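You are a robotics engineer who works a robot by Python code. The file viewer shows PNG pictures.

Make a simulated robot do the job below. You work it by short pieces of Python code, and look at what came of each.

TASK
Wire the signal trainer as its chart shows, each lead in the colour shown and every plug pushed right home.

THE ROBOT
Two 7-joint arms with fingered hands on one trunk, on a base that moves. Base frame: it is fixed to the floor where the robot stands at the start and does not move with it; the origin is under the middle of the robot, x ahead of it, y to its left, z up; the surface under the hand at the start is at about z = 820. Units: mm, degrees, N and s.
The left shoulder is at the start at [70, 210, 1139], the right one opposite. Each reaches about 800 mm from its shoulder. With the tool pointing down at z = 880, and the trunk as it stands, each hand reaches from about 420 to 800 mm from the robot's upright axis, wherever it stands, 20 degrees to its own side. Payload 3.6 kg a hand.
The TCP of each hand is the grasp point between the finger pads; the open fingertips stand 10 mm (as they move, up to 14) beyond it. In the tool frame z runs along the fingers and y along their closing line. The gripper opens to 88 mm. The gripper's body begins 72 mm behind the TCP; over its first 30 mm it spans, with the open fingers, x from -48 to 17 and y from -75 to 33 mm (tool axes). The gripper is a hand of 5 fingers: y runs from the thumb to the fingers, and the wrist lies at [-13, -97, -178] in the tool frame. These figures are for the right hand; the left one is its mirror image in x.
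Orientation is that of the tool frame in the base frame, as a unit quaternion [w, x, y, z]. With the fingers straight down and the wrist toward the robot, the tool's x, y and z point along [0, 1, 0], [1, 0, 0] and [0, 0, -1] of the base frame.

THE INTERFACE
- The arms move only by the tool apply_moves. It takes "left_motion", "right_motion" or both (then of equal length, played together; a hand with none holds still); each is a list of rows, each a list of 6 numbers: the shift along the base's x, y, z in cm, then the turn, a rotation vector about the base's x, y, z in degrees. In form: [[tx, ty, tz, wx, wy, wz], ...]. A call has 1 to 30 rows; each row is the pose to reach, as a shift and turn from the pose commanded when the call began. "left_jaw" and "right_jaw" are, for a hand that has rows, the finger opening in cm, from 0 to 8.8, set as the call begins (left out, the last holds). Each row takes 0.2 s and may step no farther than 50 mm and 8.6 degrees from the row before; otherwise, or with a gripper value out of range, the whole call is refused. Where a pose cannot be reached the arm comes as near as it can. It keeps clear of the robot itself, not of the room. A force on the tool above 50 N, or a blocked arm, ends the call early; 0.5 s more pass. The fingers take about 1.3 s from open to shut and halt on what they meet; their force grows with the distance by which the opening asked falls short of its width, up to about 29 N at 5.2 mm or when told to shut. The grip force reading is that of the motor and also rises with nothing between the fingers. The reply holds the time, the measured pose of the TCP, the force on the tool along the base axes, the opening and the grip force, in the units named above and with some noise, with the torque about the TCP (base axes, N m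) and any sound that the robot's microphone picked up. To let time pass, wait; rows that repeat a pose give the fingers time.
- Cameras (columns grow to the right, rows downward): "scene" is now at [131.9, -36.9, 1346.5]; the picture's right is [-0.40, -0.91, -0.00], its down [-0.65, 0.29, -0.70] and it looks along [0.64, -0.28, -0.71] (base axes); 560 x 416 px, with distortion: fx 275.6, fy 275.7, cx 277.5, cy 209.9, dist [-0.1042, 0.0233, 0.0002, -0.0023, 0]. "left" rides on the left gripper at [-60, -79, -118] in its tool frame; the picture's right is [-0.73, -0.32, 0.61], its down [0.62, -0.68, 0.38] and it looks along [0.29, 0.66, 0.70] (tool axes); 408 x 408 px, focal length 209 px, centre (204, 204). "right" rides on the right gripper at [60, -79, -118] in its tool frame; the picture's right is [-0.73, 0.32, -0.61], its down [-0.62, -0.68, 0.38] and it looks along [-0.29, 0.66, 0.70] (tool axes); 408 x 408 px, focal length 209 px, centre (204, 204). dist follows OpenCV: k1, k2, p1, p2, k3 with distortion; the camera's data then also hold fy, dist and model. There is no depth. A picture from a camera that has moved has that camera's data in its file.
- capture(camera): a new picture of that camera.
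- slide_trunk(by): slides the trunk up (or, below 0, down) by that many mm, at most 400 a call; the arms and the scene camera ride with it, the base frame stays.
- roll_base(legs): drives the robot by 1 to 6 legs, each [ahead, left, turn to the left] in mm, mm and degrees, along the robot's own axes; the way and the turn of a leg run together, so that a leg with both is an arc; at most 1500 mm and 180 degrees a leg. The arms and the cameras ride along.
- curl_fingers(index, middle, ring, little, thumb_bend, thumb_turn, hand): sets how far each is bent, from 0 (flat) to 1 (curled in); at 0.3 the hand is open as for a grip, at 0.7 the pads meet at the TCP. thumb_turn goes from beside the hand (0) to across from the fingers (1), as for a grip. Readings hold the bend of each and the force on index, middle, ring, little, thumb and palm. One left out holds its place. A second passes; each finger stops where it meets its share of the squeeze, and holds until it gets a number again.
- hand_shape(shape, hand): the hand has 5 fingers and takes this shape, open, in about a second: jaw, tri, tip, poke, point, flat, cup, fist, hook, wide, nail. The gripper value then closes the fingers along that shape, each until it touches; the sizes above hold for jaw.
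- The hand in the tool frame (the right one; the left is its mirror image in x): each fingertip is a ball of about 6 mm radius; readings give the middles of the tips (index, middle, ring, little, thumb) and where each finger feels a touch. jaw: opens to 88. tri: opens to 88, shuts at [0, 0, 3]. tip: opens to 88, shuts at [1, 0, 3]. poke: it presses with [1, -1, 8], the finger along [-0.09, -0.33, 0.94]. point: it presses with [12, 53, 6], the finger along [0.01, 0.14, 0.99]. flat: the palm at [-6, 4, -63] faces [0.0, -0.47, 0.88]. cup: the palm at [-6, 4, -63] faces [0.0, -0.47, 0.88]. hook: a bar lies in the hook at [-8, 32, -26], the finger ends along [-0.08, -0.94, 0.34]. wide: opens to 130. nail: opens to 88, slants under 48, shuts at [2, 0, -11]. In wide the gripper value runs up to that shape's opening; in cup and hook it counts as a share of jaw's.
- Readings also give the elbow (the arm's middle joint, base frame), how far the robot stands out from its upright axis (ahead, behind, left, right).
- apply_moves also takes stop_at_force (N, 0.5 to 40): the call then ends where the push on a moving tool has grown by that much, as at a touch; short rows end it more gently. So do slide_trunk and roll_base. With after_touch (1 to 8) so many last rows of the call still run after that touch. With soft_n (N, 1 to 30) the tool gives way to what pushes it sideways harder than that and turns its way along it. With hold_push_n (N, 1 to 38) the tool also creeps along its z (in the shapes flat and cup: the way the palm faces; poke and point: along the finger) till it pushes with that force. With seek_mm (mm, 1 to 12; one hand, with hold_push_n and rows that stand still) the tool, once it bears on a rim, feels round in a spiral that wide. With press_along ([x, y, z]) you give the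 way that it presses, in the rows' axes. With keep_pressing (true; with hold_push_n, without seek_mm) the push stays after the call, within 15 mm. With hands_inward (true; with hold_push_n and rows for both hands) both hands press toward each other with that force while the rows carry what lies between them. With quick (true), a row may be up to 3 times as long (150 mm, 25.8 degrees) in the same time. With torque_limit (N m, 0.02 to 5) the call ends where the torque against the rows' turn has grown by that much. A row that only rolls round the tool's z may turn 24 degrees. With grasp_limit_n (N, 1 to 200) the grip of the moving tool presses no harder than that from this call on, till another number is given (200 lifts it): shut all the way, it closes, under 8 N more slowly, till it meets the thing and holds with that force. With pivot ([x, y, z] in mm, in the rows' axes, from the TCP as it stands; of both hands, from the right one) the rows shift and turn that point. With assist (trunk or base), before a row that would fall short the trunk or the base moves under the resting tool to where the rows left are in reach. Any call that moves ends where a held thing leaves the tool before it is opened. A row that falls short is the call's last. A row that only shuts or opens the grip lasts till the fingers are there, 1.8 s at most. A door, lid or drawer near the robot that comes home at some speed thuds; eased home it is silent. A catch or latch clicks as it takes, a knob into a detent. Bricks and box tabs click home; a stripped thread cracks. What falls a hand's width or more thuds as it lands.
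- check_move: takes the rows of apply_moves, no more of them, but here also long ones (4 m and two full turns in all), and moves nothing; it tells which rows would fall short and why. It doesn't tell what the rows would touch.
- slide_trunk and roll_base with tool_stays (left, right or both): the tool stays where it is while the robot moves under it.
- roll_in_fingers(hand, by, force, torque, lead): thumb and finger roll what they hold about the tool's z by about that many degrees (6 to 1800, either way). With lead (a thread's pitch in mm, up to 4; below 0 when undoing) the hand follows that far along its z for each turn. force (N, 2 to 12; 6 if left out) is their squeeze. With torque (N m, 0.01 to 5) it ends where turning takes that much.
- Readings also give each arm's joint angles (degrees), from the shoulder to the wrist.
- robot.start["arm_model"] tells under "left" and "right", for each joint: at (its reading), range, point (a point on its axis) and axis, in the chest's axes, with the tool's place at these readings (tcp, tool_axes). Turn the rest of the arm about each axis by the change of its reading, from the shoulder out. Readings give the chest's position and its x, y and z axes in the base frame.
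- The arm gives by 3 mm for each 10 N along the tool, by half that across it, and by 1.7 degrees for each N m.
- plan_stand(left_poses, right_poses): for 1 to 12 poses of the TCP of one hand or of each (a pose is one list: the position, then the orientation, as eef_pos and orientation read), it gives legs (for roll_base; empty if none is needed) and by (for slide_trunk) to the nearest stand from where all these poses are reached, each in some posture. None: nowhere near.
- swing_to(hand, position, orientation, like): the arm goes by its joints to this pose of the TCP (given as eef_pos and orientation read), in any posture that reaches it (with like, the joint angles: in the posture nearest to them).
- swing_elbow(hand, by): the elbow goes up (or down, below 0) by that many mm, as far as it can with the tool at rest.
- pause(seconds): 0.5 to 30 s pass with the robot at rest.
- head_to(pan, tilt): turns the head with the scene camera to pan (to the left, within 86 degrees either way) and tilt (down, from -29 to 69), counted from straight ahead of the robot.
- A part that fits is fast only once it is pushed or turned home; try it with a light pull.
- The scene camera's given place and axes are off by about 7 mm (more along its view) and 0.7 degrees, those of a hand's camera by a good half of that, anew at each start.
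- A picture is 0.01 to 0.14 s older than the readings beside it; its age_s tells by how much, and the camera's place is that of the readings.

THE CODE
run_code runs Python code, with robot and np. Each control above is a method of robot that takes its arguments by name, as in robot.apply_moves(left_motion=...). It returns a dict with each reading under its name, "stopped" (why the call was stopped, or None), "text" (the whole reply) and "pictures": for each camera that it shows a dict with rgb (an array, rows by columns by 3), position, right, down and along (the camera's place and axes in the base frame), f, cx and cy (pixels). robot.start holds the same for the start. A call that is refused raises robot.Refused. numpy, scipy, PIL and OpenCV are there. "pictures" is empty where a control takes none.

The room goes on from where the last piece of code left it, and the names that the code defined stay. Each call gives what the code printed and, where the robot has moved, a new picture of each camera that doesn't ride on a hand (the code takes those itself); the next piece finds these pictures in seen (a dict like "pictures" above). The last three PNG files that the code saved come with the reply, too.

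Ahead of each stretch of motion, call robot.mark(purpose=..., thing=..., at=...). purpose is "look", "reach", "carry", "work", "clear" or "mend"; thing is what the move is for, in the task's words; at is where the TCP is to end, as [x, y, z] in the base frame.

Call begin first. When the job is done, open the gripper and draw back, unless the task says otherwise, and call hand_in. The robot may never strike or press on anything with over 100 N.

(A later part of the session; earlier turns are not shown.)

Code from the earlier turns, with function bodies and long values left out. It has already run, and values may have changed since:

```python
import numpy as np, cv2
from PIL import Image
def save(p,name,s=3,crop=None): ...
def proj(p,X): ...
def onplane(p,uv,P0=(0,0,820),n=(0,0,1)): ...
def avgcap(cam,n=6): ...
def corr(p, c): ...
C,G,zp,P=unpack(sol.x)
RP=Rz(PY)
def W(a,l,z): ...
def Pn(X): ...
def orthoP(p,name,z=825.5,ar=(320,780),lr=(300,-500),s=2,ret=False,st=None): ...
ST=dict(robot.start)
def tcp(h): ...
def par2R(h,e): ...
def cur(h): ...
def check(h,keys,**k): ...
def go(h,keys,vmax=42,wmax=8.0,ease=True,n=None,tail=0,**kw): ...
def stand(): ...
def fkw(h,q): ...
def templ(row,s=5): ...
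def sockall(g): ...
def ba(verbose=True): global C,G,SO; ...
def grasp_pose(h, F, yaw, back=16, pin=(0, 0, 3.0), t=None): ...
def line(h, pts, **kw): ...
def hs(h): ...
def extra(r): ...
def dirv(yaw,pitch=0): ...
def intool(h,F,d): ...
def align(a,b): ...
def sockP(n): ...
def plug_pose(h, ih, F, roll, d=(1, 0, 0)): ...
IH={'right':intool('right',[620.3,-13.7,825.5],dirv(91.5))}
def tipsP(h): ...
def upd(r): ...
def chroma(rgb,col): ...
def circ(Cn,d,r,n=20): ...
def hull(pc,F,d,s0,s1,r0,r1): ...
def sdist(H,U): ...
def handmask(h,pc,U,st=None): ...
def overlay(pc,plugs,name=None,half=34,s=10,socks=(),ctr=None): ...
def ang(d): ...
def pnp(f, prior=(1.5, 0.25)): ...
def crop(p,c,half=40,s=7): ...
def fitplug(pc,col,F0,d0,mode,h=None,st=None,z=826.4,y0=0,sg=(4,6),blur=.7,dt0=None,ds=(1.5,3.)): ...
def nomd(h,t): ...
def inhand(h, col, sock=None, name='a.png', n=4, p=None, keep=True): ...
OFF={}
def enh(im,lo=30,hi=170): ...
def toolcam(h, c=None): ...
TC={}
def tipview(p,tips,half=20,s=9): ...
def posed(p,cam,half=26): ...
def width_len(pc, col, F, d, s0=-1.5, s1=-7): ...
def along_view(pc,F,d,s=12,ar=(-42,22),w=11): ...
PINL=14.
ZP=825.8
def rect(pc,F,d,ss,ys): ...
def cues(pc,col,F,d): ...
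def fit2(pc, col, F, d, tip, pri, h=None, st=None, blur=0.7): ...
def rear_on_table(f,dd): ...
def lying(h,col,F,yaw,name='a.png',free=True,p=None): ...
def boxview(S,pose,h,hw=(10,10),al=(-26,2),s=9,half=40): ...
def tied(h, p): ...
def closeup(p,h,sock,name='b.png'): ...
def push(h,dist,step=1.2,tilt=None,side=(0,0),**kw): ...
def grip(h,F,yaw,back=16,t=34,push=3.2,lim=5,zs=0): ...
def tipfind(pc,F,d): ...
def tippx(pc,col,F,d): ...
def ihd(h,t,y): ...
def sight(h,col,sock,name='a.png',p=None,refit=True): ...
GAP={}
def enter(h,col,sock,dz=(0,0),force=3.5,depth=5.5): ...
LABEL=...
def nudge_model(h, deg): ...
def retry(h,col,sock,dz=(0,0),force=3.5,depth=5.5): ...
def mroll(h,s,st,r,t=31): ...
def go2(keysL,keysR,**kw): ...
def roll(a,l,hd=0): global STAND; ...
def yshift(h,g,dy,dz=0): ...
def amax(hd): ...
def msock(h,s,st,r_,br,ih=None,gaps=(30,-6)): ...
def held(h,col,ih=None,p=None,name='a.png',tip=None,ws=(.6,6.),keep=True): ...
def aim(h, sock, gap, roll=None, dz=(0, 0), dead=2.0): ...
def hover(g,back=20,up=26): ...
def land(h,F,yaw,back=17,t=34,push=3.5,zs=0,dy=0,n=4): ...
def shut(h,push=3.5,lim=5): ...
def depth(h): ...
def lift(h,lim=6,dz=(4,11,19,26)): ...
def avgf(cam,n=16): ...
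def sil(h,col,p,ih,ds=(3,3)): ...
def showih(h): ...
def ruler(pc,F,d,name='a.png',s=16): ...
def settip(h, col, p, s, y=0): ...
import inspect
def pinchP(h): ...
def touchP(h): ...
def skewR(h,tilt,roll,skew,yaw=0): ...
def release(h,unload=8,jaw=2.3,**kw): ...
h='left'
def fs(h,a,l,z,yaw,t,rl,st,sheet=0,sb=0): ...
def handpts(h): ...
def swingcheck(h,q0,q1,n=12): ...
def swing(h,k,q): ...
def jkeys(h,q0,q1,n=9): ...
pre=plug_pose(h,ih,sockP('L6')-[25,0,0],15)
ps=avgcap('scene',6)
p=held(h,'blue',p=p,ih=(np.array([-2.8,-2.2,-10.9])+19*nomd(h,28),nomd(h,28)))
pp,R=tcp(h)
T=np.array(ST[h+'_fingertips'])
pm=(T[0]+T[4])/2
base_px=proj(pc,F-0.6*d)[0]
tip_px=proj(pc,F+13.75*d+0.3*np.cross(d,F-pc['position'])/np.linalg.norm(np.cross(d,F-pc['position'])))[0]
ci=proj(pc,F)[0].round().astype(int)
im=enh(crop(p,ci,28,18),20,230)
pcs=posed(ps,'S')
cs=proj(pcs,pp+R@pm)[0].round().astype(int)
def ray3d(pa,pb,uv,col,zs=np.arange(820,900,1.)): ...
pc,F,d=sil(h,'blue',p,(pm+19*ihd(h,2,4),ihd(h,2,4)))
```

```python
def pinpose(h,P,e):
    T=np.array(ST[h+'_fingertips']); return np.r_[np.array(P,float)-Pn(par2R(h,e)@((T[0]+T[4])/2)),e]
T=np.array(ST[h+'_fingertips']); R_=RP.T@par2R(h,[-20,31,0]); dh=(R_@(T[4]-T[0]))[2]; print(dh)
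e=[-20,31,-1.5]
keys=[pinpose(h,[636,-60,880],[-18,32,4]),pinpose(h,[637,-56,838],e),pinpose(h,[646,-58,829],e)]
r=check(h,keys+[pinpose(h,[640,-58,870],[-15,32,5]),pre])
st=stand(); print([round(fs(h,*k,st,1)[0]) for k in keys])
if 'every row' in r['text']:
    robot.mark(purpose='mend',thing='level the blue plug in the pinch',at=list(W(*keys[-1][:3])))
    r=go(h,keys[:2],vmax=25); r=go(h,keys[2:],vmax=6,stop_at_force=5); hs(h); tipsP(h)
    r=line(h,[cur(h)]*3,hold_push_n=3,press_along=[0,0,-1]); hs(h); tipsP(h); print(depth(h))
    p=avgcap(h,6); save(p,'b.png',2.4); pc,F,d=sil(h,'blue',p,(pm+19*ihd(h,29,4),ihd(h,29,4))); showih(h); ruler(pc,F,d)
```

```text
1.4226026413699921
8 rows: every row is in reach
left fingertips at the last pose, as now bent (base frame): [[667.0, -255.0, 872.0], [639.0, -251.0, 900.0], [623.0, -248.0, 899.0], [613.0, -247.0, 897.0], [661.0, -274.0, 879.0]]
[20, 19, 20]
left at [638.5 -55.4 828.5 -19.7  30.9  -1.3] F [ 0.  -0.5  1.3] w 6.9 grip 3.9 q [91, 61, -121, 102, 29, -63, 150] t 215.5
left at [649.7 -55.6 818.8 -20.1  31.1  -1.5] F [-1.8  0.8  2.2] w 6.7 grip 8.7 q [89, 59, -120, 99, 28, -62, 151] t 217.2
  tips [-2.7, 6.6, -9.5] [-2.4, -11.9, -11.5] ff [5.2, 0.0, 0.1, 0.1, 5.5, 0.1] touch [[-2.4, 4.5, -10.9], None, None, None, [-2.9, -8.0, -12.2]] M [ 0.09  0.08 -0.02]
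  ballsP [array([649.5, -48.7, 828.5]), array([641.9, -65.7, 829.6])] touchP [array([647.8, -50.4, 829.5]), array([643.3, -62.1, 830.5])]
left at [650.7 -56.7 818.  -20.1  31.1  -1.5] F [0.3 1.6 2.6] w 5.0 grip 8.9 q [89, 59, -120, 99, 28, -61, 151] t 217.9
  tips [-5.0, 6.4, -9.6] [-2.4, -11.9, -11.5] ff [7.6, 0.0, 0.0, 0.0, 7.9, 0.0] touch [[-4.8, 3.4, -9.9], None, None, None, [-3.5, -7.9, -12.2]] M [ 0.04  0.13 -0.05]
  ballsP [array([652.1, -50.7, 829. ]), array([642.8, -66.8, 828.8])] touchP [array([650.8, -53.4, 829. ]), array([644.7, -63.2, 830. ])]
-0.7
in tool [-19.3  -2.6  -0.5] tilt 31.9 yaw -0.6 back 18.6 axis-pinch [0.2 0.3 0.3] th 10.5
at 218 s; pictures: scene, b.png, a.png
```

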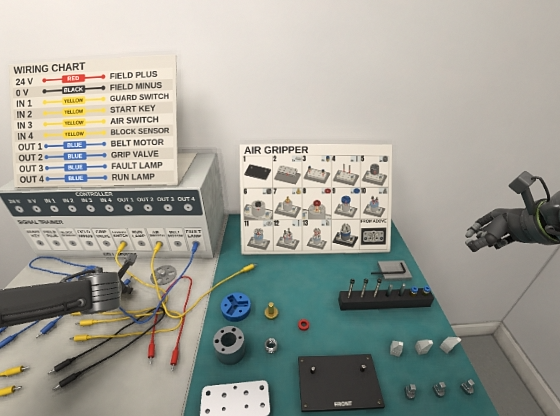

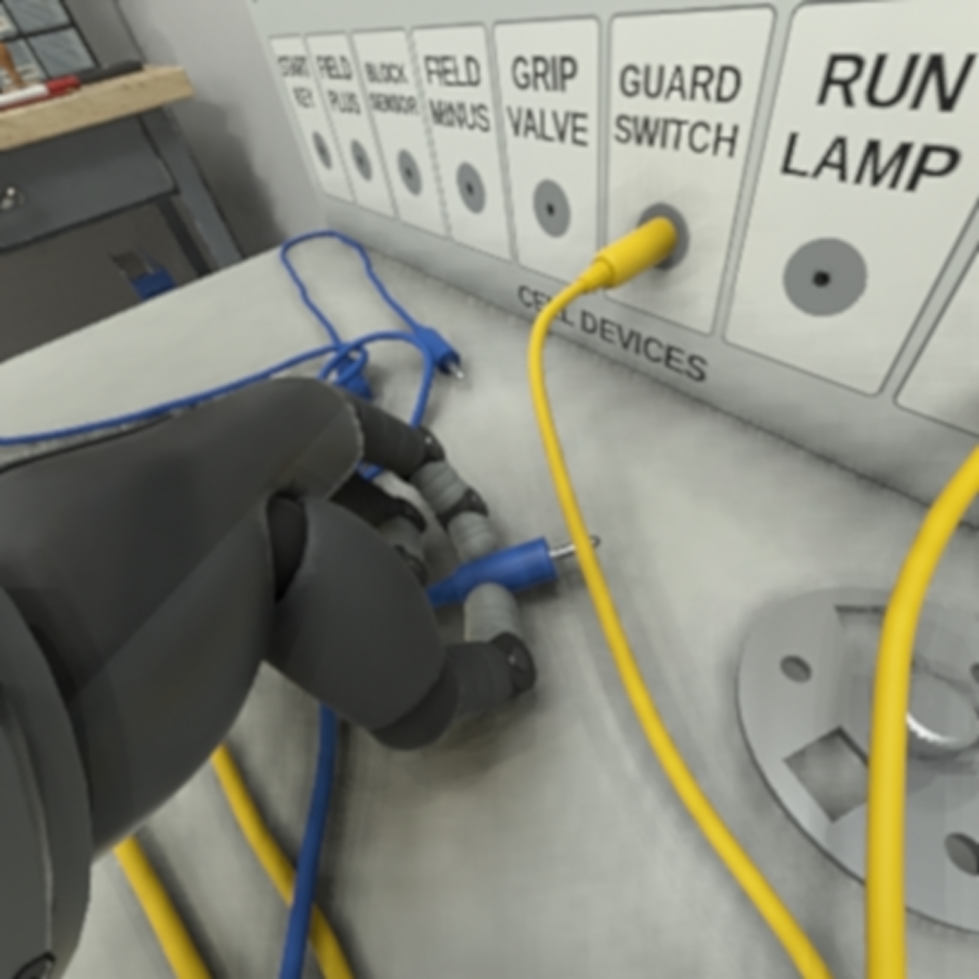

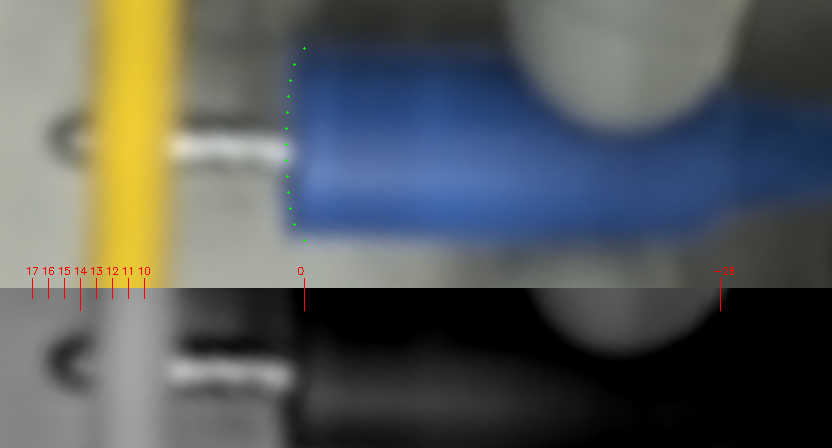

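```python
settip(h,'blue',p,15.9,-0.3); pp,R=tcp(h); F,d=pp+R@IH[h][0],R@IH[h][1]; print(Pn(F).round(1),ang(d),Pn(F-26*d).round(1),Pn(F-35*d).round(1)); ruler(pc,F,d)
```

```text
in tool [-21.2  -4.6  -2.9] tilt 24.1 yaw -6.4 back 19.2 axis-pinch [-0.1  0.3 -0.1] th 1.2
[664.6 -67.  831.2] [-26.8   6.8] [641.5 -55.4 828.2] [633.5 -51.4 827.1]
at 218 s; pictures: a.png
```

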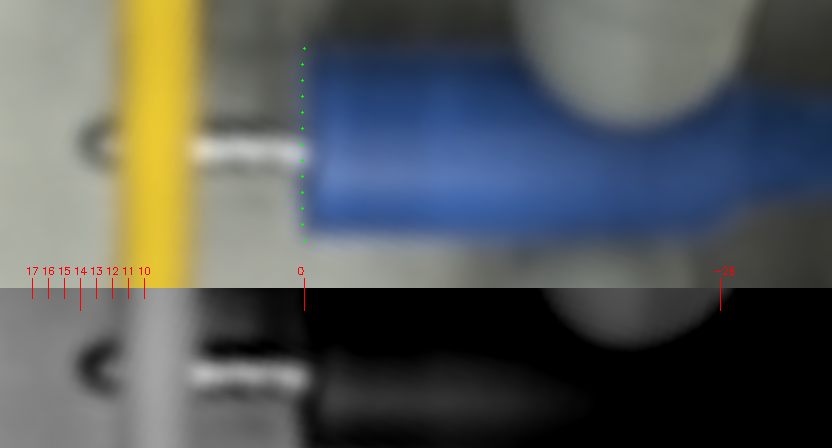

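```python
P0=pinchP(h); e=[-20,34.5,-1.5]
r=line(h,[pinpose(h,P0+[3,-1,2.5],[-20,31,-1.5]),pinpose(h,P0+[9,-1,2.5],[-20,32,-1.5]),pinpose(h,P0+[13,-1,0],e),pinpose(h,P0+[13,-1,-1.5],e)]); hs(h); tipsP(h)
r=line(h,[cur(h)]*3,hold_push_n=4.5,press_along=[0,0,-1]); hs(h); tipsP(h); print(depth(h))
p=avgcap(h,6); save(p,'b.png',2.4); pc,F,d=sil(h,'blue',p,(pm+19*ihd(h,31,-5),ihd(h,31,-5))); showih(h); ruler(pc,F,d)
```

```text
left at [664.2 -55.5 819.  -20.1  34.   -1.7] F [-2.5  0.1  6.2] w 4.8 grip 9.6 q [85, 58, -116, 96, 25, -60, 152] t 219.5
  tips [-5.0, 6.1, -10.5] [-1.3, -11.9, -10.8] ff [7.4, 0.1, 0.1, 0.0, 7.8, 0.0] touch [[-3.6, 2.3, -10.1], None, None, None, [-2.2, -8.7, -10.8]] M [ 0.17  0.27 -0.03]
  ballsP [array([664.6, -49.5, 830.7]), array([655.4, -65.2, 828.3])] touchP [array([662.4, -52.7, 829.4]), array([657.2, -62.5, 828.9])]
left at [664.6 -55.4 817.9 -20.   34.1  -1.9] F [-2.5  1.1  4.1] w 4.8 grip 9.2 q [85, 58, -116, 96, 25, -60, 152] t 220.3
  tips [-5.0, 6.1, -10.5] [-1.7, -11.8, -12.2] ff [8.5, 0.0, 0.0, 0.0, 9.1, 0.1] touch [[-4.8, 3.2, -10.3], None, None, None, [-3.0, -7.9, -10.8]] M [0.12 0.23 0.02]
  ballsP [array([664.9, -49.4, 829.6]), array([655.3, -64.9, 828.6])] touchP [array([663.9, -52.1, 829.2]), array([658.4, -61.9, 828.3])]
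0.4
in tool [-13.4  -3.7  -5. ] tilt 31.3 yaw -5.5 back 11.9 axis-pinch [0.1 0.3 0.2] th 4.5
at 220 s; pictures: scene, b.png, a.png
```

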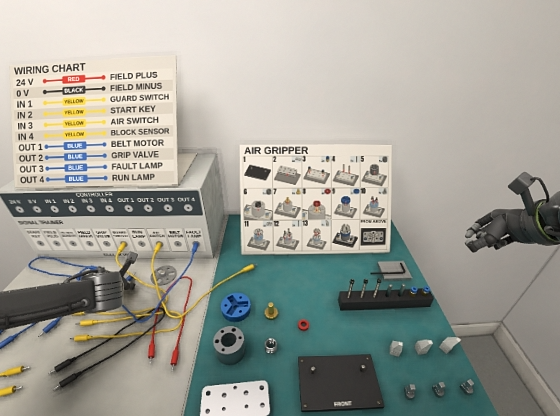

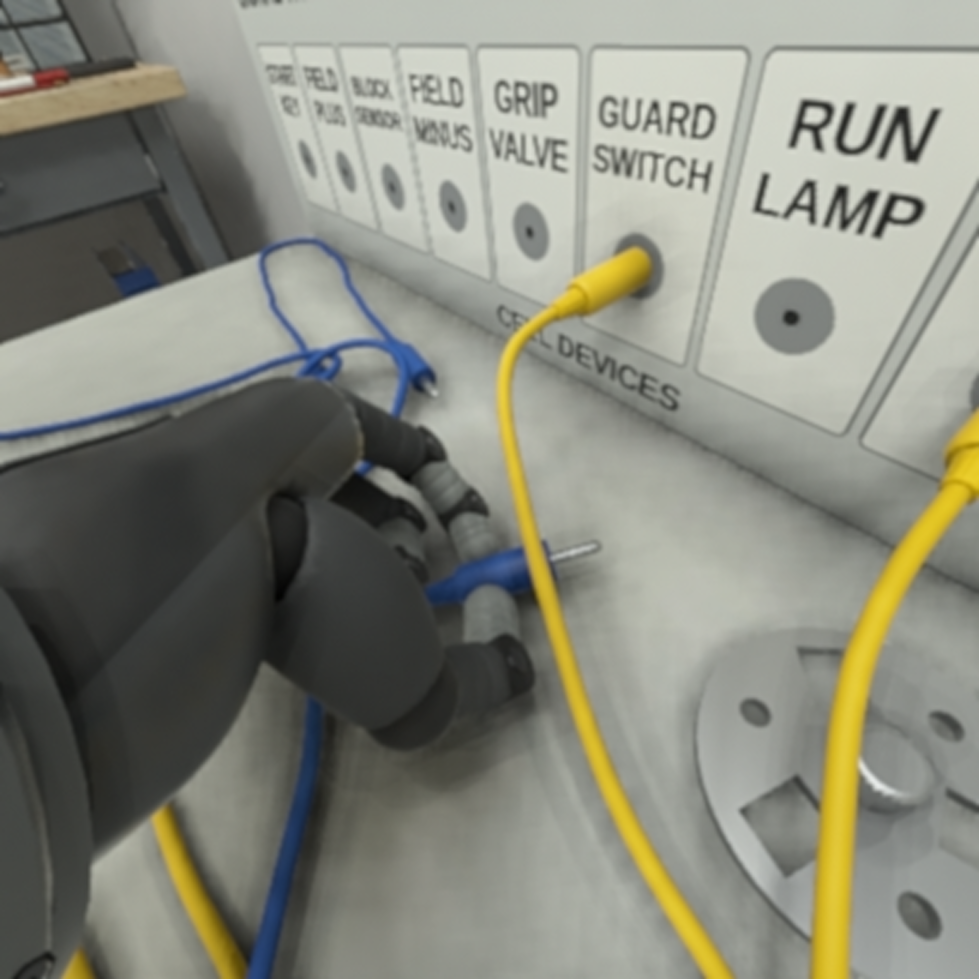

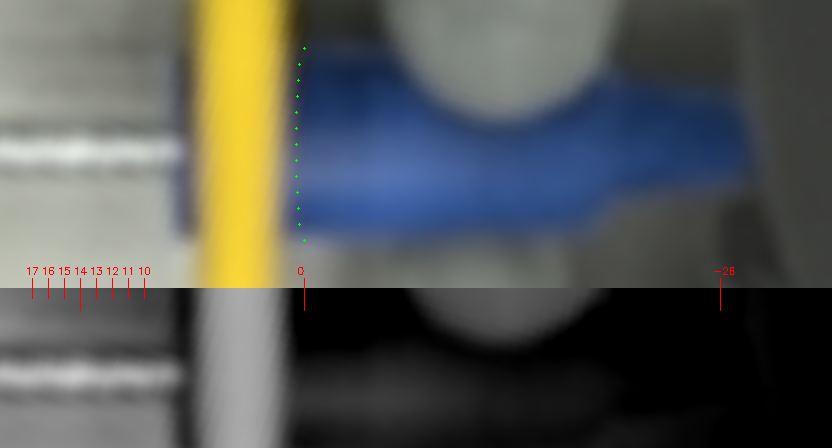

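```python
P0=pinchP(h); robot.mark(purpose='carry',thing='blue plug to RUN LAMP',at=list(W(*pre[:3])))
c=cur(h); r=line(h,[c,c+[0,0,1,0,0,0]],jaw=0,grasp_limit_n=17); hs(h); print(depth(h))
ih=(pm+19*ihd(h,27,-5),ihd(h,27,-5)); pre0=plug_pose(h,ih,sockP('L6')-[42,0,-2],15); print(pre0.round(1))
keys=[pinpose(h,P0+[-12,4,6],[-20,33,0]),pinpose(h,P0+[-26,6,16],[-18,32,3]),pinpose(h,[640,-62,872],[-8,29,10]),pre0]
r=check(h,keys+[pre0+[52,0,0,0,5,0]])
if 'every row' in r['text']:
    r=go(h,keys,vmax=16); hs(h); print(depth(h))
    p=held(h,'blue',ih=ih); save(p,'b.png',2.4); pp,R=tcp(h); ruler(corr(tied(h,p),C['L']),pp+R@IH[h][0],R@IH[h][1])
```

```text
left at [662.9 -56.8 819.7 -20.2  34.2  -1.7] F [-0.1  0.7  3.9] w 4.1 grip 16.7 q [85, 58, -116, 96, 25, -60, 152] t 221.1
  tips [-3.5, 5.4, -10.0] [-1.7, -11.8, -12.2] ff [15.9, 0.1, 0.1, 0.0, 16.3, 0.0] touch [[-3.0, 3.1, -11.4], None, None, None, [-2.2, -7.0, -11.5]] M [ 0.07  0.21 -0.01]
-0.3
[694.8 -77.1 864.8   5.2  25.7  14.6]
7 rows: every row is in reach
left fingertips at the last pose, as now bent (base frame): [[699.0, -266.0, 871.0], [671.0, -262.0, 901.0], [656.0, -262.0, 899.0], [645.0, -261.0, 898.0], [695.0, -283.0, 877.0]]
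left at [696.7 -78.3 862.9   5.3  26.2  14.7] F [ 0.9 -0.   0.1] w 4.0 grip 7.9 q [90, 47, -108, 80, 59, -73, 150] t 223.5
  tips [-2.4, 7.7, -10.7] [-0.9, -12.1, -11.2] ff [8.8, 0.1, 0.0, 0.0, 8.8, 0.1] touch [[-1.3, 3.7, -10.6], None, None, None, [-1.6, -7.9, -11.2]] M [ 0.   -0.01  0.02]
0.1
in tool [-15.1  -0.3   3.8] tilt 46.2 yaw 4.5 back 20.1 axis-pinch [0.3 0.3 0.3] edge -0.08 th 24.4
at 224 s; pictures: scene, b.png, a.png
```

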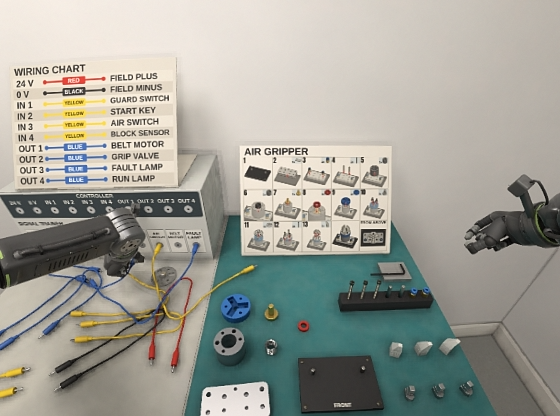

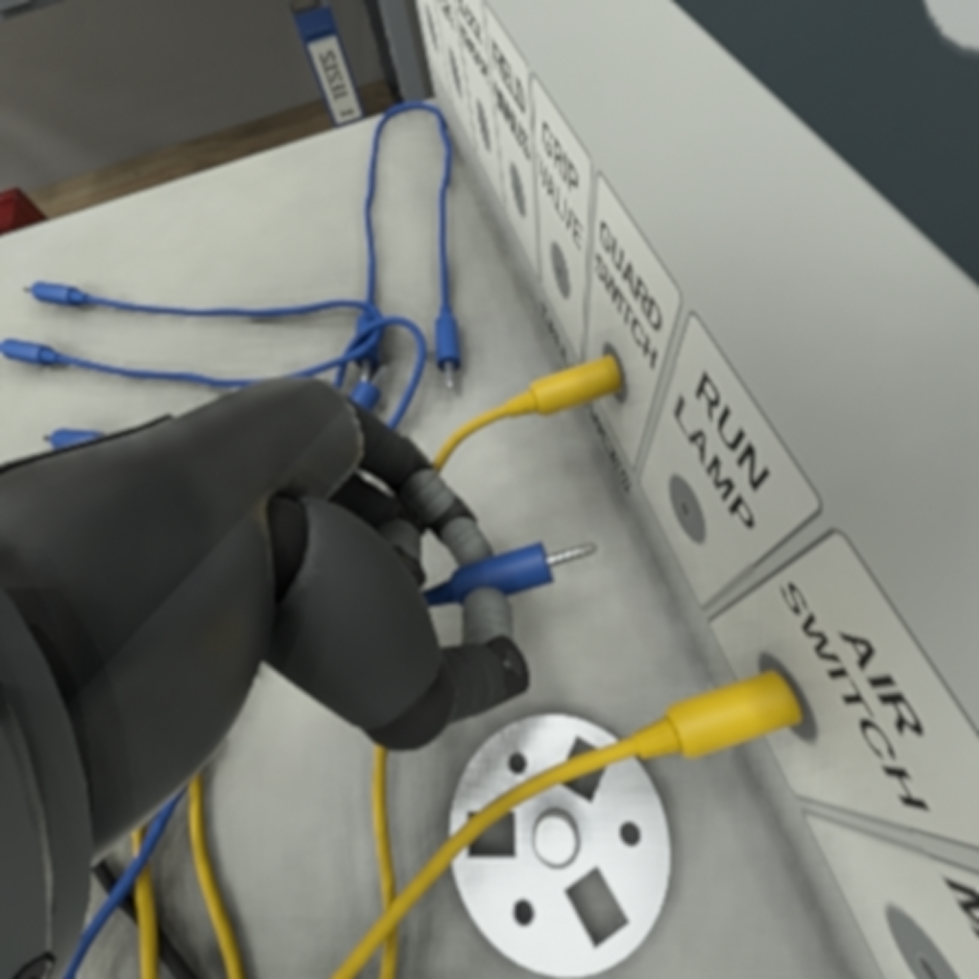

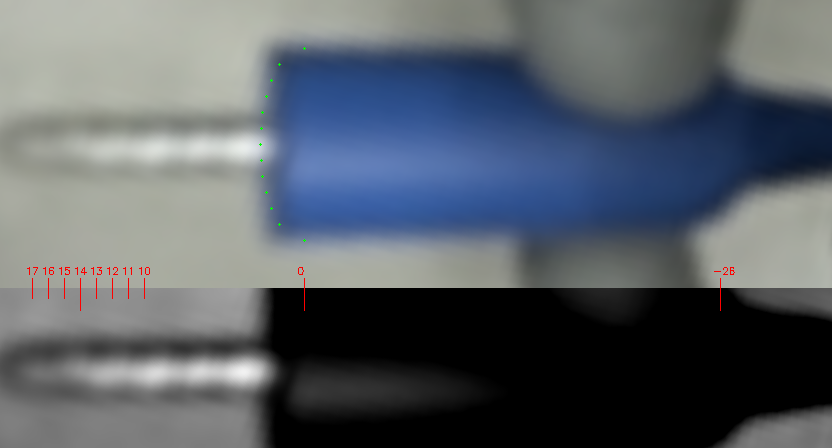

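```python
def tipfind2(pc,F,d):
    ss=np.arange(3,23,.05); ys=np.arange(-5,5.01,.1); g=rect(pc,F,d,ss,ys)@[.3,.59,.11]
    bg=np.median(g[abs(ys)>3.2],0); e=np.sqrt(np.mean((g[abs(ys)<1.6]-bg)**2,0)); ref=np.median(e[(ss>5)&(ss<11)]); nz=np.median(e[ss>20.5])
    thr=max(nz*2.2,nz+5,.22*ref); k=np.where((e>thr)&(ss<20.5))[0]; i=k[-1]
    pk=e[max(0,i-24):i+1].max(); j=np.where((e>nz+(pk-nz)*.5)&(ss<ss[i]+1))[0][-1]
    return ss[j]
pc,F,d=sil(h,'blue',p,(pm+19*ihd(h,27,-3),ihd(h,27,-3))); showih(h); s_=tipfind2(pc,F,d); print(s_); ruler(pc,F,d)
settip(h,'blue',p,s_,0); pp,R=tcp(h); ruler(pc,pp+R@IH[h][0],R@IH[h][1],'b.png')
```

```text
in tool [-18.5  -3.8  -1. ] tilt 28.8 yaw -5.5 back 19.6 axis-pinch [0.3 0.3 0.6] th 4.9
14.799999999999958
in tool [-19.4  -4.6  -2.1] tilt 25.1 yaw -7.9 back 20.0 axis-pinch [0.2 0.3 0.5] th 0.7
at 224 s; pictures: a.png, b.png
```

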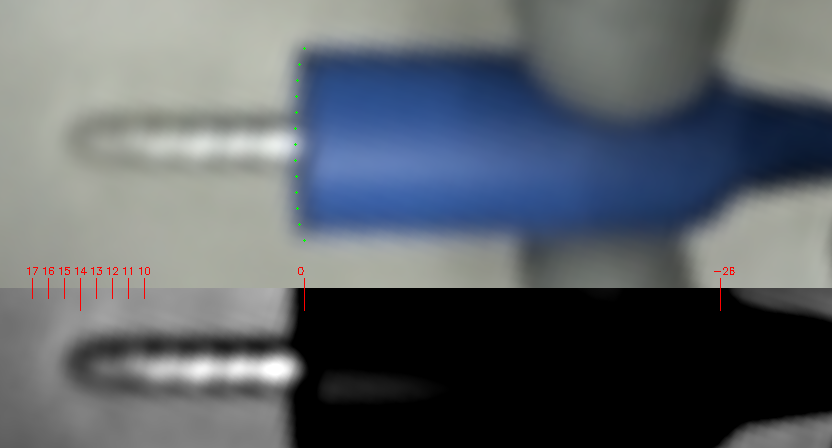

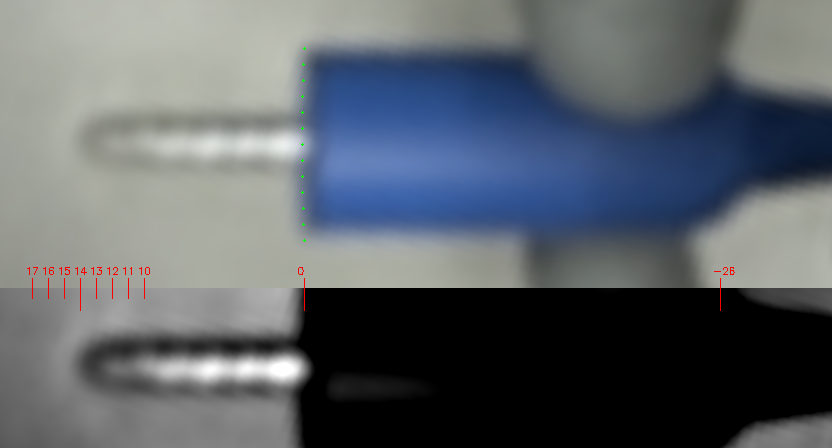

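```python
nudge_model(h,1.0); showih(h)
def tippose(h,sock,gap,e,dz=(0,0)):
    ft,dt=IH[h]; tip=sockP(sock)+OFF[h]+[PINL-gap,dz[0],dz[1]]
    return np.r_[tip-Pn(par2R(h,e)@(ft+PINL*dt)),e]
def camoff(h,k): return 753.6+OFF[h][0]-(k[0]+Pn(par2R(h,k[3:])@TC[h]['position'])[0])
_=sight(h,'blue','L6',p=p,refit=False,name=None)
e=[3,29,15]; k=tippose(h,'L6',23,e); print(k.round(1),ang(par2R(h,e)@IH[h][1]),'camera off at 4 mm in',camoff(h,tippose(h,'L6',10,e)))
r=go(h,[k],vmax=9); hs(h)
p=sight(h,'blue','L6'); save(p,'b.png',2.4)
```

```text
in tool [-19.3  -4.5  -1.8] tilt 25.9 yaw -7.4 back 20.0 axis-pinch [0.2 0.3 0.5] th 1.7
sockets ['L1', 'L2', 'L3', 'L4', 'L6'] off [ 0.7 -0.5  0.8] dir [-1.8  2.1]
   tip-socket [-27.1  -1.7  -0.4]  face-socket [-41.1  -1.3  -1. ] camera off panel 52
[715.3 -75.8 861.9   3.   29.   15. ] [-3.4  4.8] camera off at 4 mm in 28.50936187868774
left at [715.8 -75.2 861.3   2.9  28.8  14.8] F [-0.7  0.1  0.8] w 4.0 grip 7.8 q [89, 46, -107, 76, 58, -69, 149] t 225.0
  tips [-2.4, 7.7, -10.7] [-0.9, -12.1, -11.2] ff [8.8, 0.0, 0.1, 0.0, 8.6, 0.1] touch [[-1.7, 3.9, -10.2], None, None, None, [-1.2, -8.1, -10.8]] M [0.02 0.03 0.02]
moved in hand [0.3 0.  0.2] 1.6 deg sockets ['L2', 'L3', 'L4', 'L6'] off [ 0.6 -0.7  0.6] dir [-3.9  3. ]
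   tip-socket [-8.6  0.5 -1.2]  face-socket [-22.5   1.5  -2. ] camera off panel 40
at 225 s; pictures: scene, a.png, b.png
```

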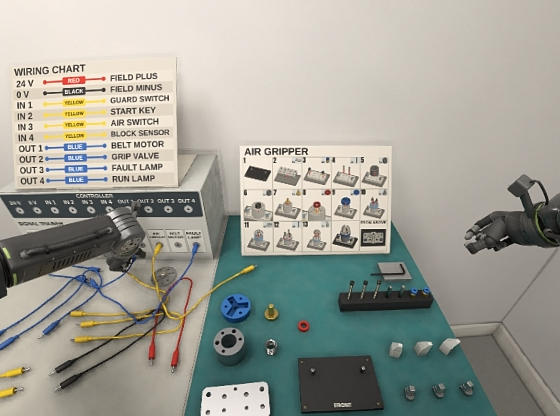

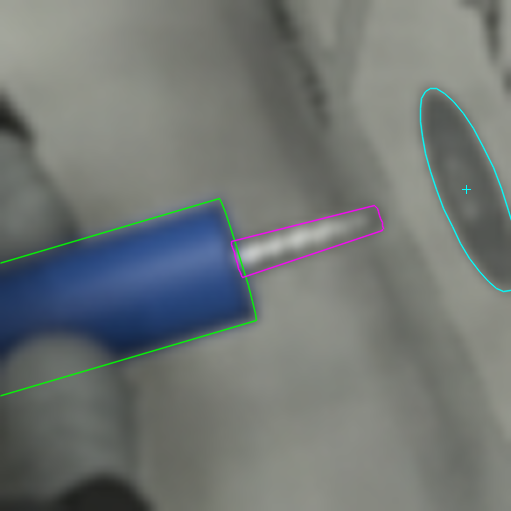

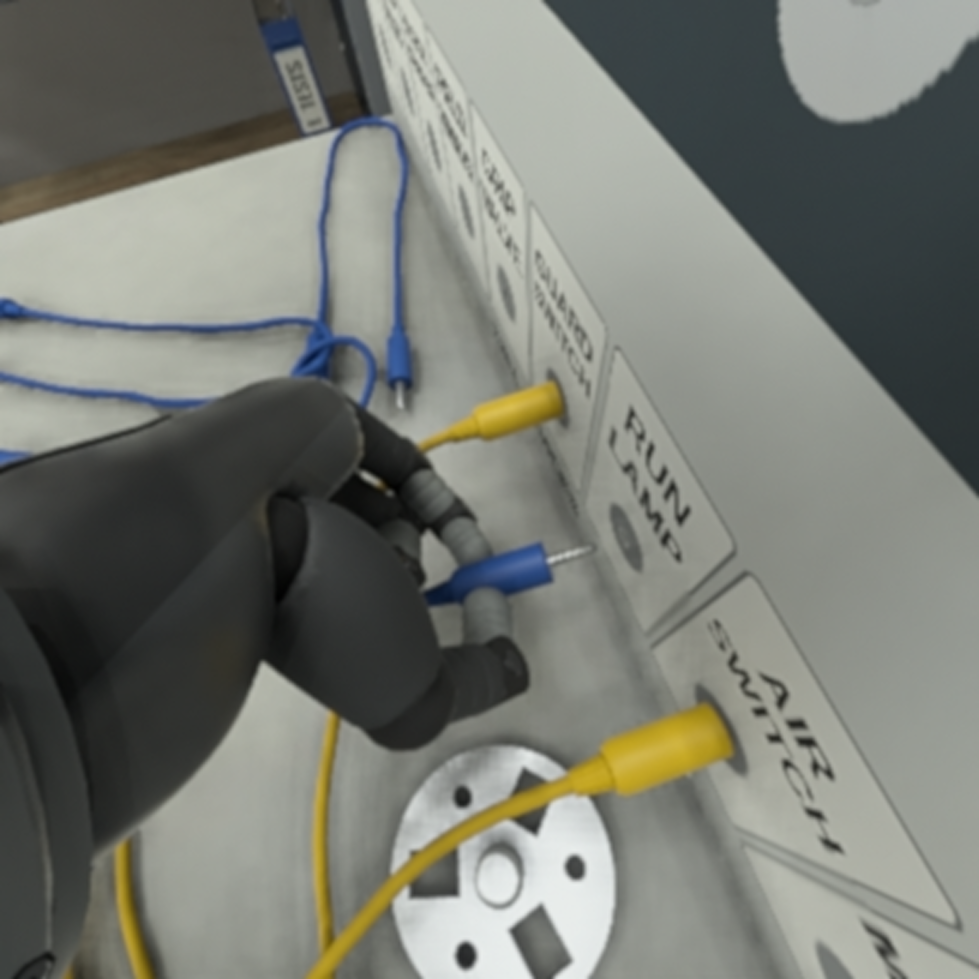

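```python
def enter(h,col,sock,dz=(0,0),force=3.5,depth=5.5,dead=2.0):
    robot.mark(purpose='work',thing=col+' plug into '+LABEL[sock],at=list(W(*aim(h,sock,0)[:3])))
    g0=-GAP[h][0]; gs=[g for g in(g0-2.5,g0-5.5,g0-8.5,g0-11.5) if g>17.5]+list(np.arange(16.8,14-depth-.01,-.9))
    r=line(h,[aim(h,sock,g,dz=dz,dead=dead) for g in gs],stop_at_force=force); hs(h); extra(r); p=sight(h,col,sock); closeup(p,h,sock); print('pinch-axis',(pinchP(h)-sockP(sock)-OFF[h]).round(1),'depth',globals()['depth'](h)); return p
p=enter(h,'blue','L6',dead=5,dz=(0,-.3))
```

```text
STOPPED: stopped in row 11 (left hand): the force on the tool changed by as much as was asked; the commanded pose now lies on the row's line, as far along as the tool got
left at [727.  -74.8 862.3   3.   29.   14.8] F [-2.   0.7 -0.3] w 4.3 grip 14.1 q [88, 44, -107, 72, 58, -69, 147] t 228.2
  tips [-2.9, 6.3, -9.6] [-0.4, -12.5, -11.6] ff [14.4, 0.0, 0.0, 0.0, 14.6, 0.0] touch [[-2.6, 3.4, -10.3], None, None, None, [-2.1, -8.2, -11.1]] M [-0.02  0.01  0.  ]
  > stopped in row 11 (left hand): the force on the tool changed by as much as was asked; the commanded pose now lies on the row's line, as far along as the tool got
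moved in hand [-0.6 -0.8 -1.7] 1.1 deg sockets ['L4', 'L6'] off [ 0.1  0.7 -1.1] dir [-4.   2.2]
   tip-socket [ 2.8 -0.8  3.2]  face-socket [-11.2   0.2   2.7] camera off panel 29
pinch-axis [-30.4   0.7  -0.1] depth -0.5
at 228 s; pictures: scene, a.png, b.png
```

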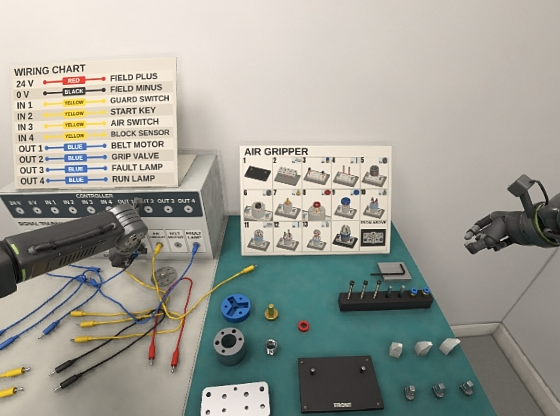

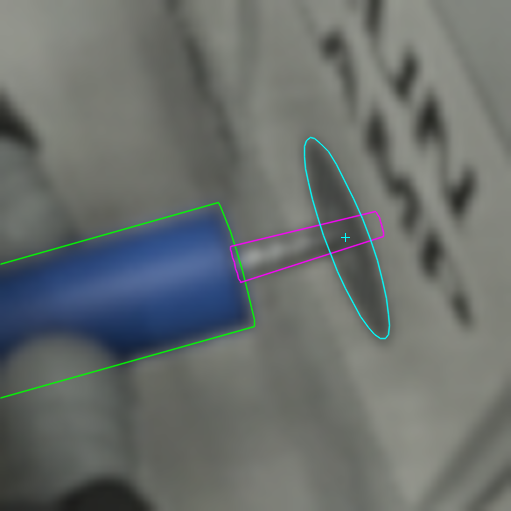

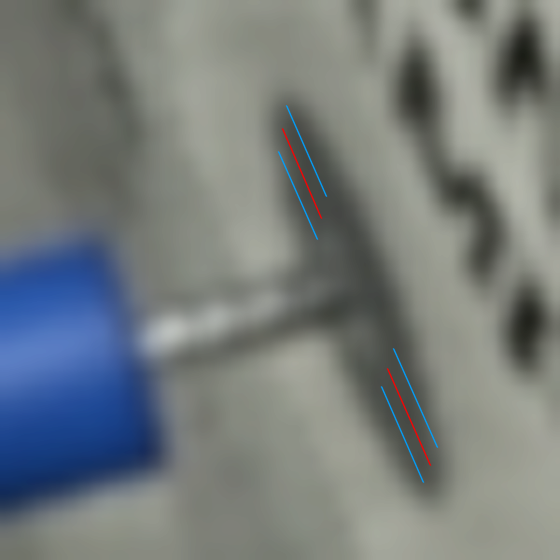

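```python
def push(h,dist,step=1.2,tilt=None,side=(0,0),yaw=None,frac=.5,**kw):
    c=cur(h); T=np.array(ST[h+'_fingertips']); pm=(T[0]+T[4])/2; P0=pinchP(h); n=int(np.ceil(abs(dist)/step)); pts=[]
    for i in range(1,n+1):
        u=i/n; w=min(1,u/frac); e=c[3:].copy()
        if tilt is not None: e[1]+=(tilt-c[4])*w
        if yaw is not None: e[0]+=(yaw-c[3])*w
        pts.append(np.r_[P0+[dist*u,side[0]*w,side[1]*w]-Pn(par2R(h,e)@pm),e])
    return line(h,pts,**kw)
r=push(h,4.5,step=.9,tilt=35,yaw=6,side=(-.8,1.0),frac=.8,grasp_limit_n=7,stop_at_force=7); hs(h); extra(r)
p=sight(h,'blue','L6'); closeup(p,h,'L6'); print('pinch-axis',(pinchP(h)-sockP('L6')-OFF[h]).round(1),depth(h))
```

```text
left at [733.  -75.4 865.4   5.8  34.8  14.9] F [-2.9 -1.  -1.3] w 3.6 grip 7.2 q [87, 44, -106, 74, 53, -68, 156] t 229.9
  tips [-2.9, 6.3, -9.6] [-0.3, -12.1, -11.2] ff [7.4, 0.1, 0.0, 0.0, 7.7, 0.1] touch [[-2.0, 4.1, -10.1], None, None, None, [-2.3, -7.8, -8.6]] M [-0.02 -0.04  0.  ]
moved in hand [3.2 0.5 1.8] 8.2 deg sockets ['L3', 'L4', 'L6'] off [0.4 0.8 0.5] dir [-1.9 -0.1]
   tip-socket [ 5.8 -0.5  2.4]  face-socket [-8.2 -0.1  2.4] camera off panel 34
pinch-axis [-25.5  -0.2   0.8] 0.6
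at 230 s; pictures: scene, a.png, b.png
```

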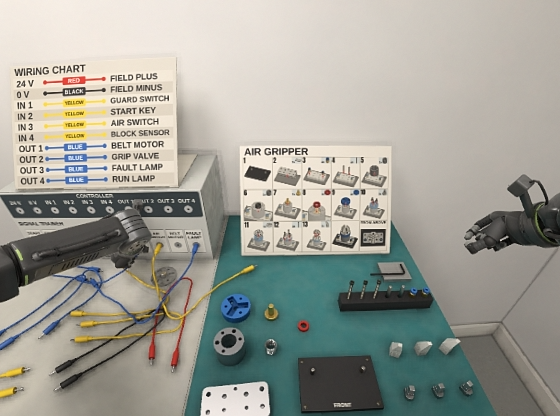

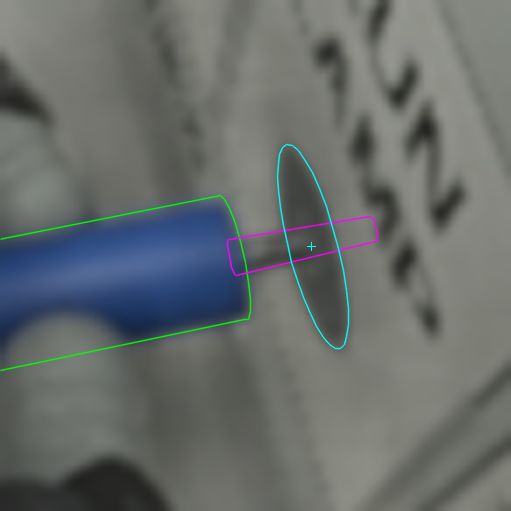

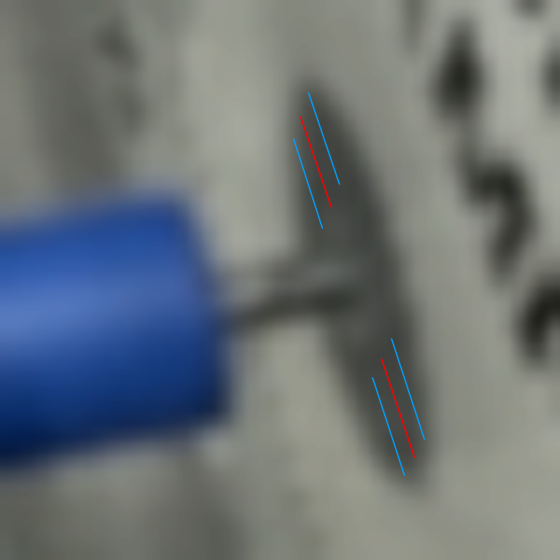

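```python
r=push(h,18,step=1.8,side=(-.5,-.7),stop_at_force=25,grasp_limit_n=200); hs(h); extra(r)
p=sight(h,'blue','L6'); closeup(p,h,'L6'); print('pinch-axis',(pinchP(h)-sockP('L6')-OFF[h]).round(1),depth(h))
```

```text
left at [741.4 -74.6 863.6   6.1  34.8  15.1] F [-26.2  -2.   -2.2] w 1.5 grip 29.1 q [86, 41, -106, 69, 54, -68, 154] t 232.3
  tips [-2.9, 6.3, -9.6] [4.6, -7.7, -14.4] ff [27.3, 0.1, 0.0, 0.1, 33.1, 0.0] touch [[-2.8, 4.2, -8.5], None, None, None, [4.0, -5.3, -12.9]] M [ 0.01 -0.13  0.13]
moved in hand [ 7.1  2.8 -2.8] 5.4 deg sockets [] off [0.4 0.8 0.5] dir [-3.  -5.3]
   tip-socket [ 6.4  1.5 -3.2]  face-socket [-7.5  2.2 -1.9] camera off panel 25
pinch-axis [-20.2   2.3  -1.6] 1.0
at 232 s; pictures: scene, a.png, b.png
```

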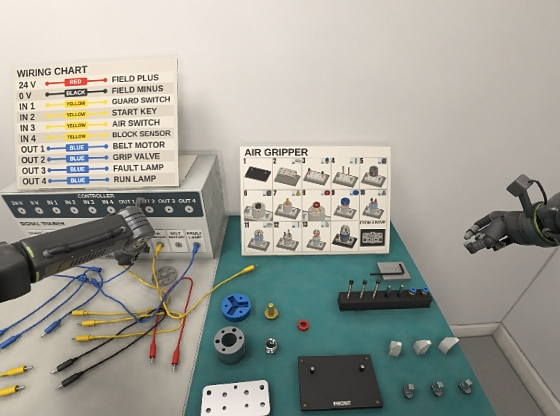

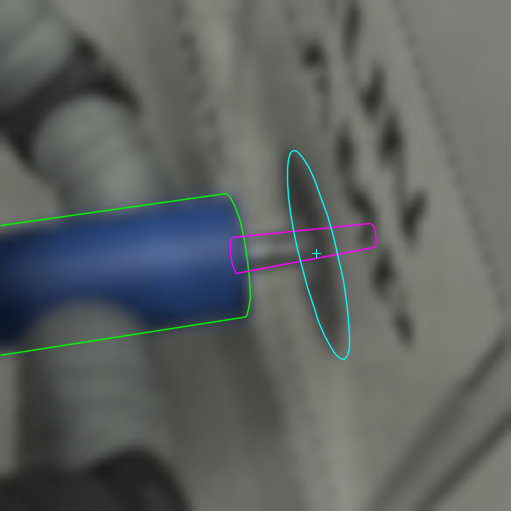

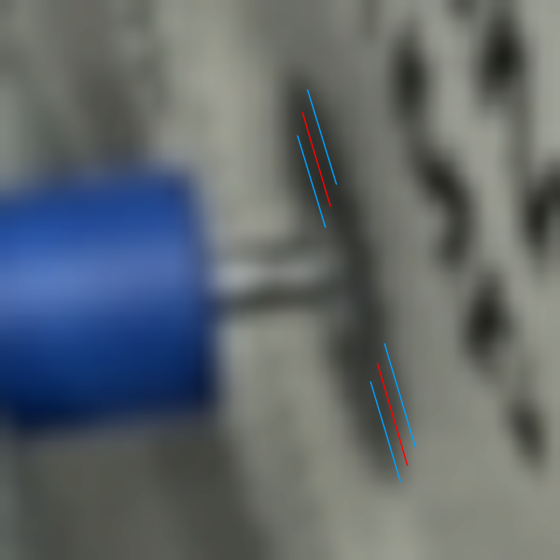

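```python
def mhole(h,sock):
    c=cur(h); r_=sockP(sock)+OFF[h]-c[:3]; return (Pn(ST[h+'_moment'])*1000-np.cross(r_,Pn(ST[h+'_contact_force']))).round()
print(mhole(h,'L6'))
r=push(h,1.0,step=.25,side=(-3.2,2.0),frac=1); hs(h); extra(r); print(mhole(h,'L6'))
p=sight(h,'blue','L6'); closeup(p,h,'L6'); print('pinch-axis',(pinchP(h)-sockP('L6')-OFF[h]).round(1),depth(h))
```

```text
[-19. 124. 191.]
left at [743.9 -76.3 864.2   6.4  34.9  15. ] F [-27.3   1.5  -5.5] w 1.4 grip 29.2 q [86, 41, -105, 69, 54, -68, 154] t 233.3
  tips [-2.9, 6.3, -9.6] [4.6, -7.7, -14.4] ff [29.7, 0.0, 0.0, 0.0, 32.0, 0.0] touch [[-3.2, 4.0, -8.9], None, None, None, [3.9, -5.0, -13.4]] M [-0.01 -0.15  0.12]
[ 7. 76. 95.]
moved in hand [ 0.7  0.2 -1.1] 0.5 deg sockets [] off [0.4 0.8 0.5] dir [-2.6 -4.8]
   tip-socket [ 7.7  0.1 -2. ]  face-socket [-6.2  0.7 -0.8] camera off panel 23
pinch-axis [-17.8   0.6  -1. ] 0.5
at 233 s; pictures: scene, a.png, b.png
```

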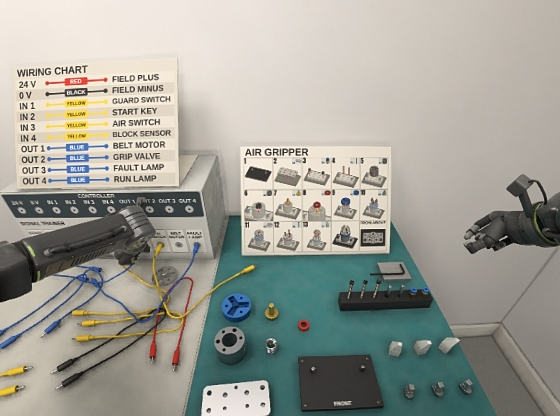

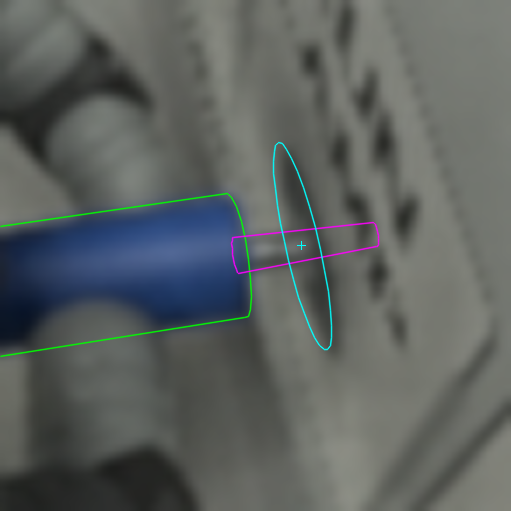

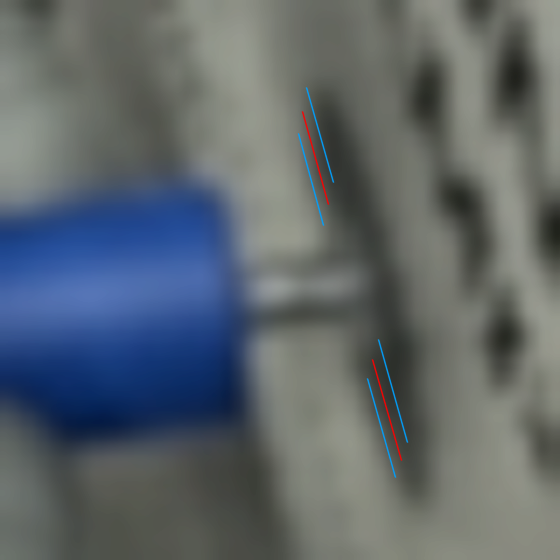

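```python
c=cur(h)
r=line(h,[c+[0,dl,dz,0,0,0] for dl,dz in((-1.2,-.2),(-2.4,-.6),(-3.2,-1.3),(-3.2,-2.2))]); hs(h); extra(r); print(mhole(h,'L6'))
p=sight(h,'blue','L6'); closeup(p,h,'L6'); print('pinch-axis',(pinchP(h)-sockP('L6')-OFF[h]).round(1),depth(h))
```

```text
left at [743.9 -76.5 864.2   6.4  34.8  14.8] F [-24.3   6.8  -2.1] w 1.8 grip 29.6 q [86, 41, -105, 69, 54, -68, 155] t 234.3
  tips [-3.1, 7.6, -9.8] [4.6, -7.7, -14.4] ff [32.4, 0.1, 0.0, 0.0, 30.9, 0.0] touch [[-2.8, 4.5, -9.3], None, None, None, [4.5, -4.4, -12.4]] M [-0.05 -0.15  0.15]
[19. 79. 69.]
moved in hand [-0.2  0.6 -0.1] 1.3 deg sockets [] off [0.4 0.8 0.5] dir [-2.1 -3.5]
   tip-socket [ 7.8  0.6 -1.6]  face-socket [-6.1  1.1 -0.8] camera off panel 23
pinch-axis [-17.8   1.   -1. ] 1.1
at 234 s; pictures: scene, a.png, b.png
```

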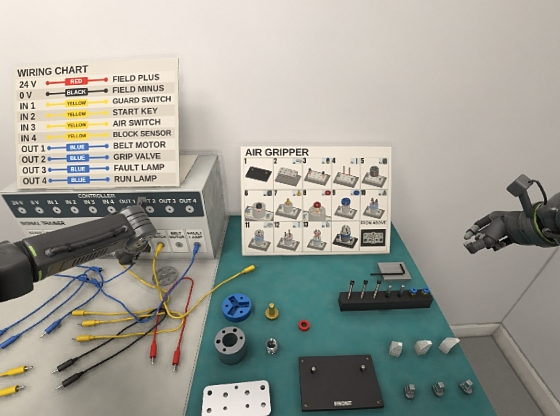

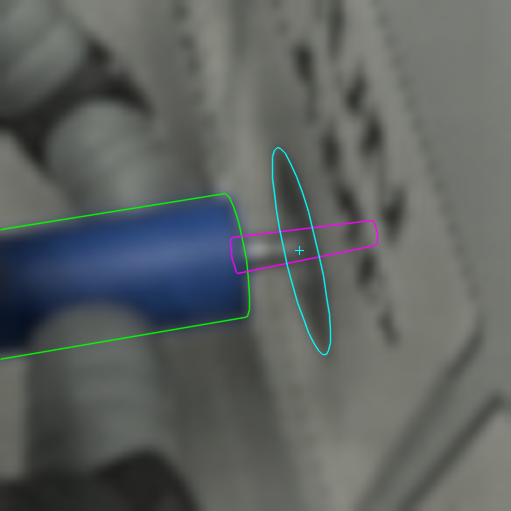

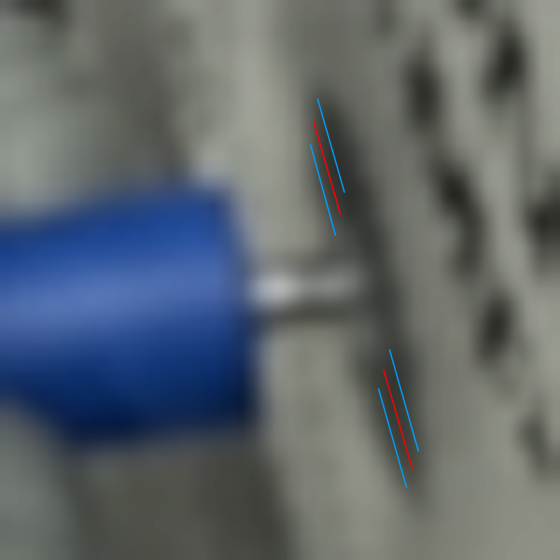

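```python
c=cur(h)
r=line(h,[c+[da,dl,dz,0,0,0] for da,dl,dz in((.2,-.4,.8),(.4,-.9,1.6),(.6,-1.4,2.4),(.8,-1.8,3.0))]); hs(h); extra(r); print(mhole(h,'L6'))
p=sight(h,'blue','L6'); closeup(p,h,'L6'); print('pinch-axis',(pinchP(h)-sockP('L6')-OFF[h]).round(1),depth(h)); save(p,'c.png',2.4)
```

```text
left at [748.1 -79.6 863.8   6.5  34.7  15.2] F [-18.4   6.9  -3.5] w 1.7 grip 29.1 q [86, 40, -105, 68, 54, -68, 154] t 235.1
  tips [-3.1, 7.6, -9.8] [4.0, -8.0, -14.4] ff [33.7, 0.0, 0.0, 0.0, 27.4, 0.1] touch [[-3.0, 6.1, -9.3], None, None, None, [3.1, -4.9, -11.7]] M [-0.08 -0.08  0.13]
  > heard: snap
[  3. 101.  23.]
moved in hand [-3.  -0.4 -1.1] 5.8 deg sockets [] off [0.4 0.8 0.5] dir [-0.6  2. ]
   tip-socket [13.8 -1.5  1.9]  face-socket [-0.2 -1.3  1.4] camera off panel 18
pinch-axis [-13.4  -2.1  -1.2] 1.1
at 235 s; pictures: scene, a.png, b.png, c.png
```

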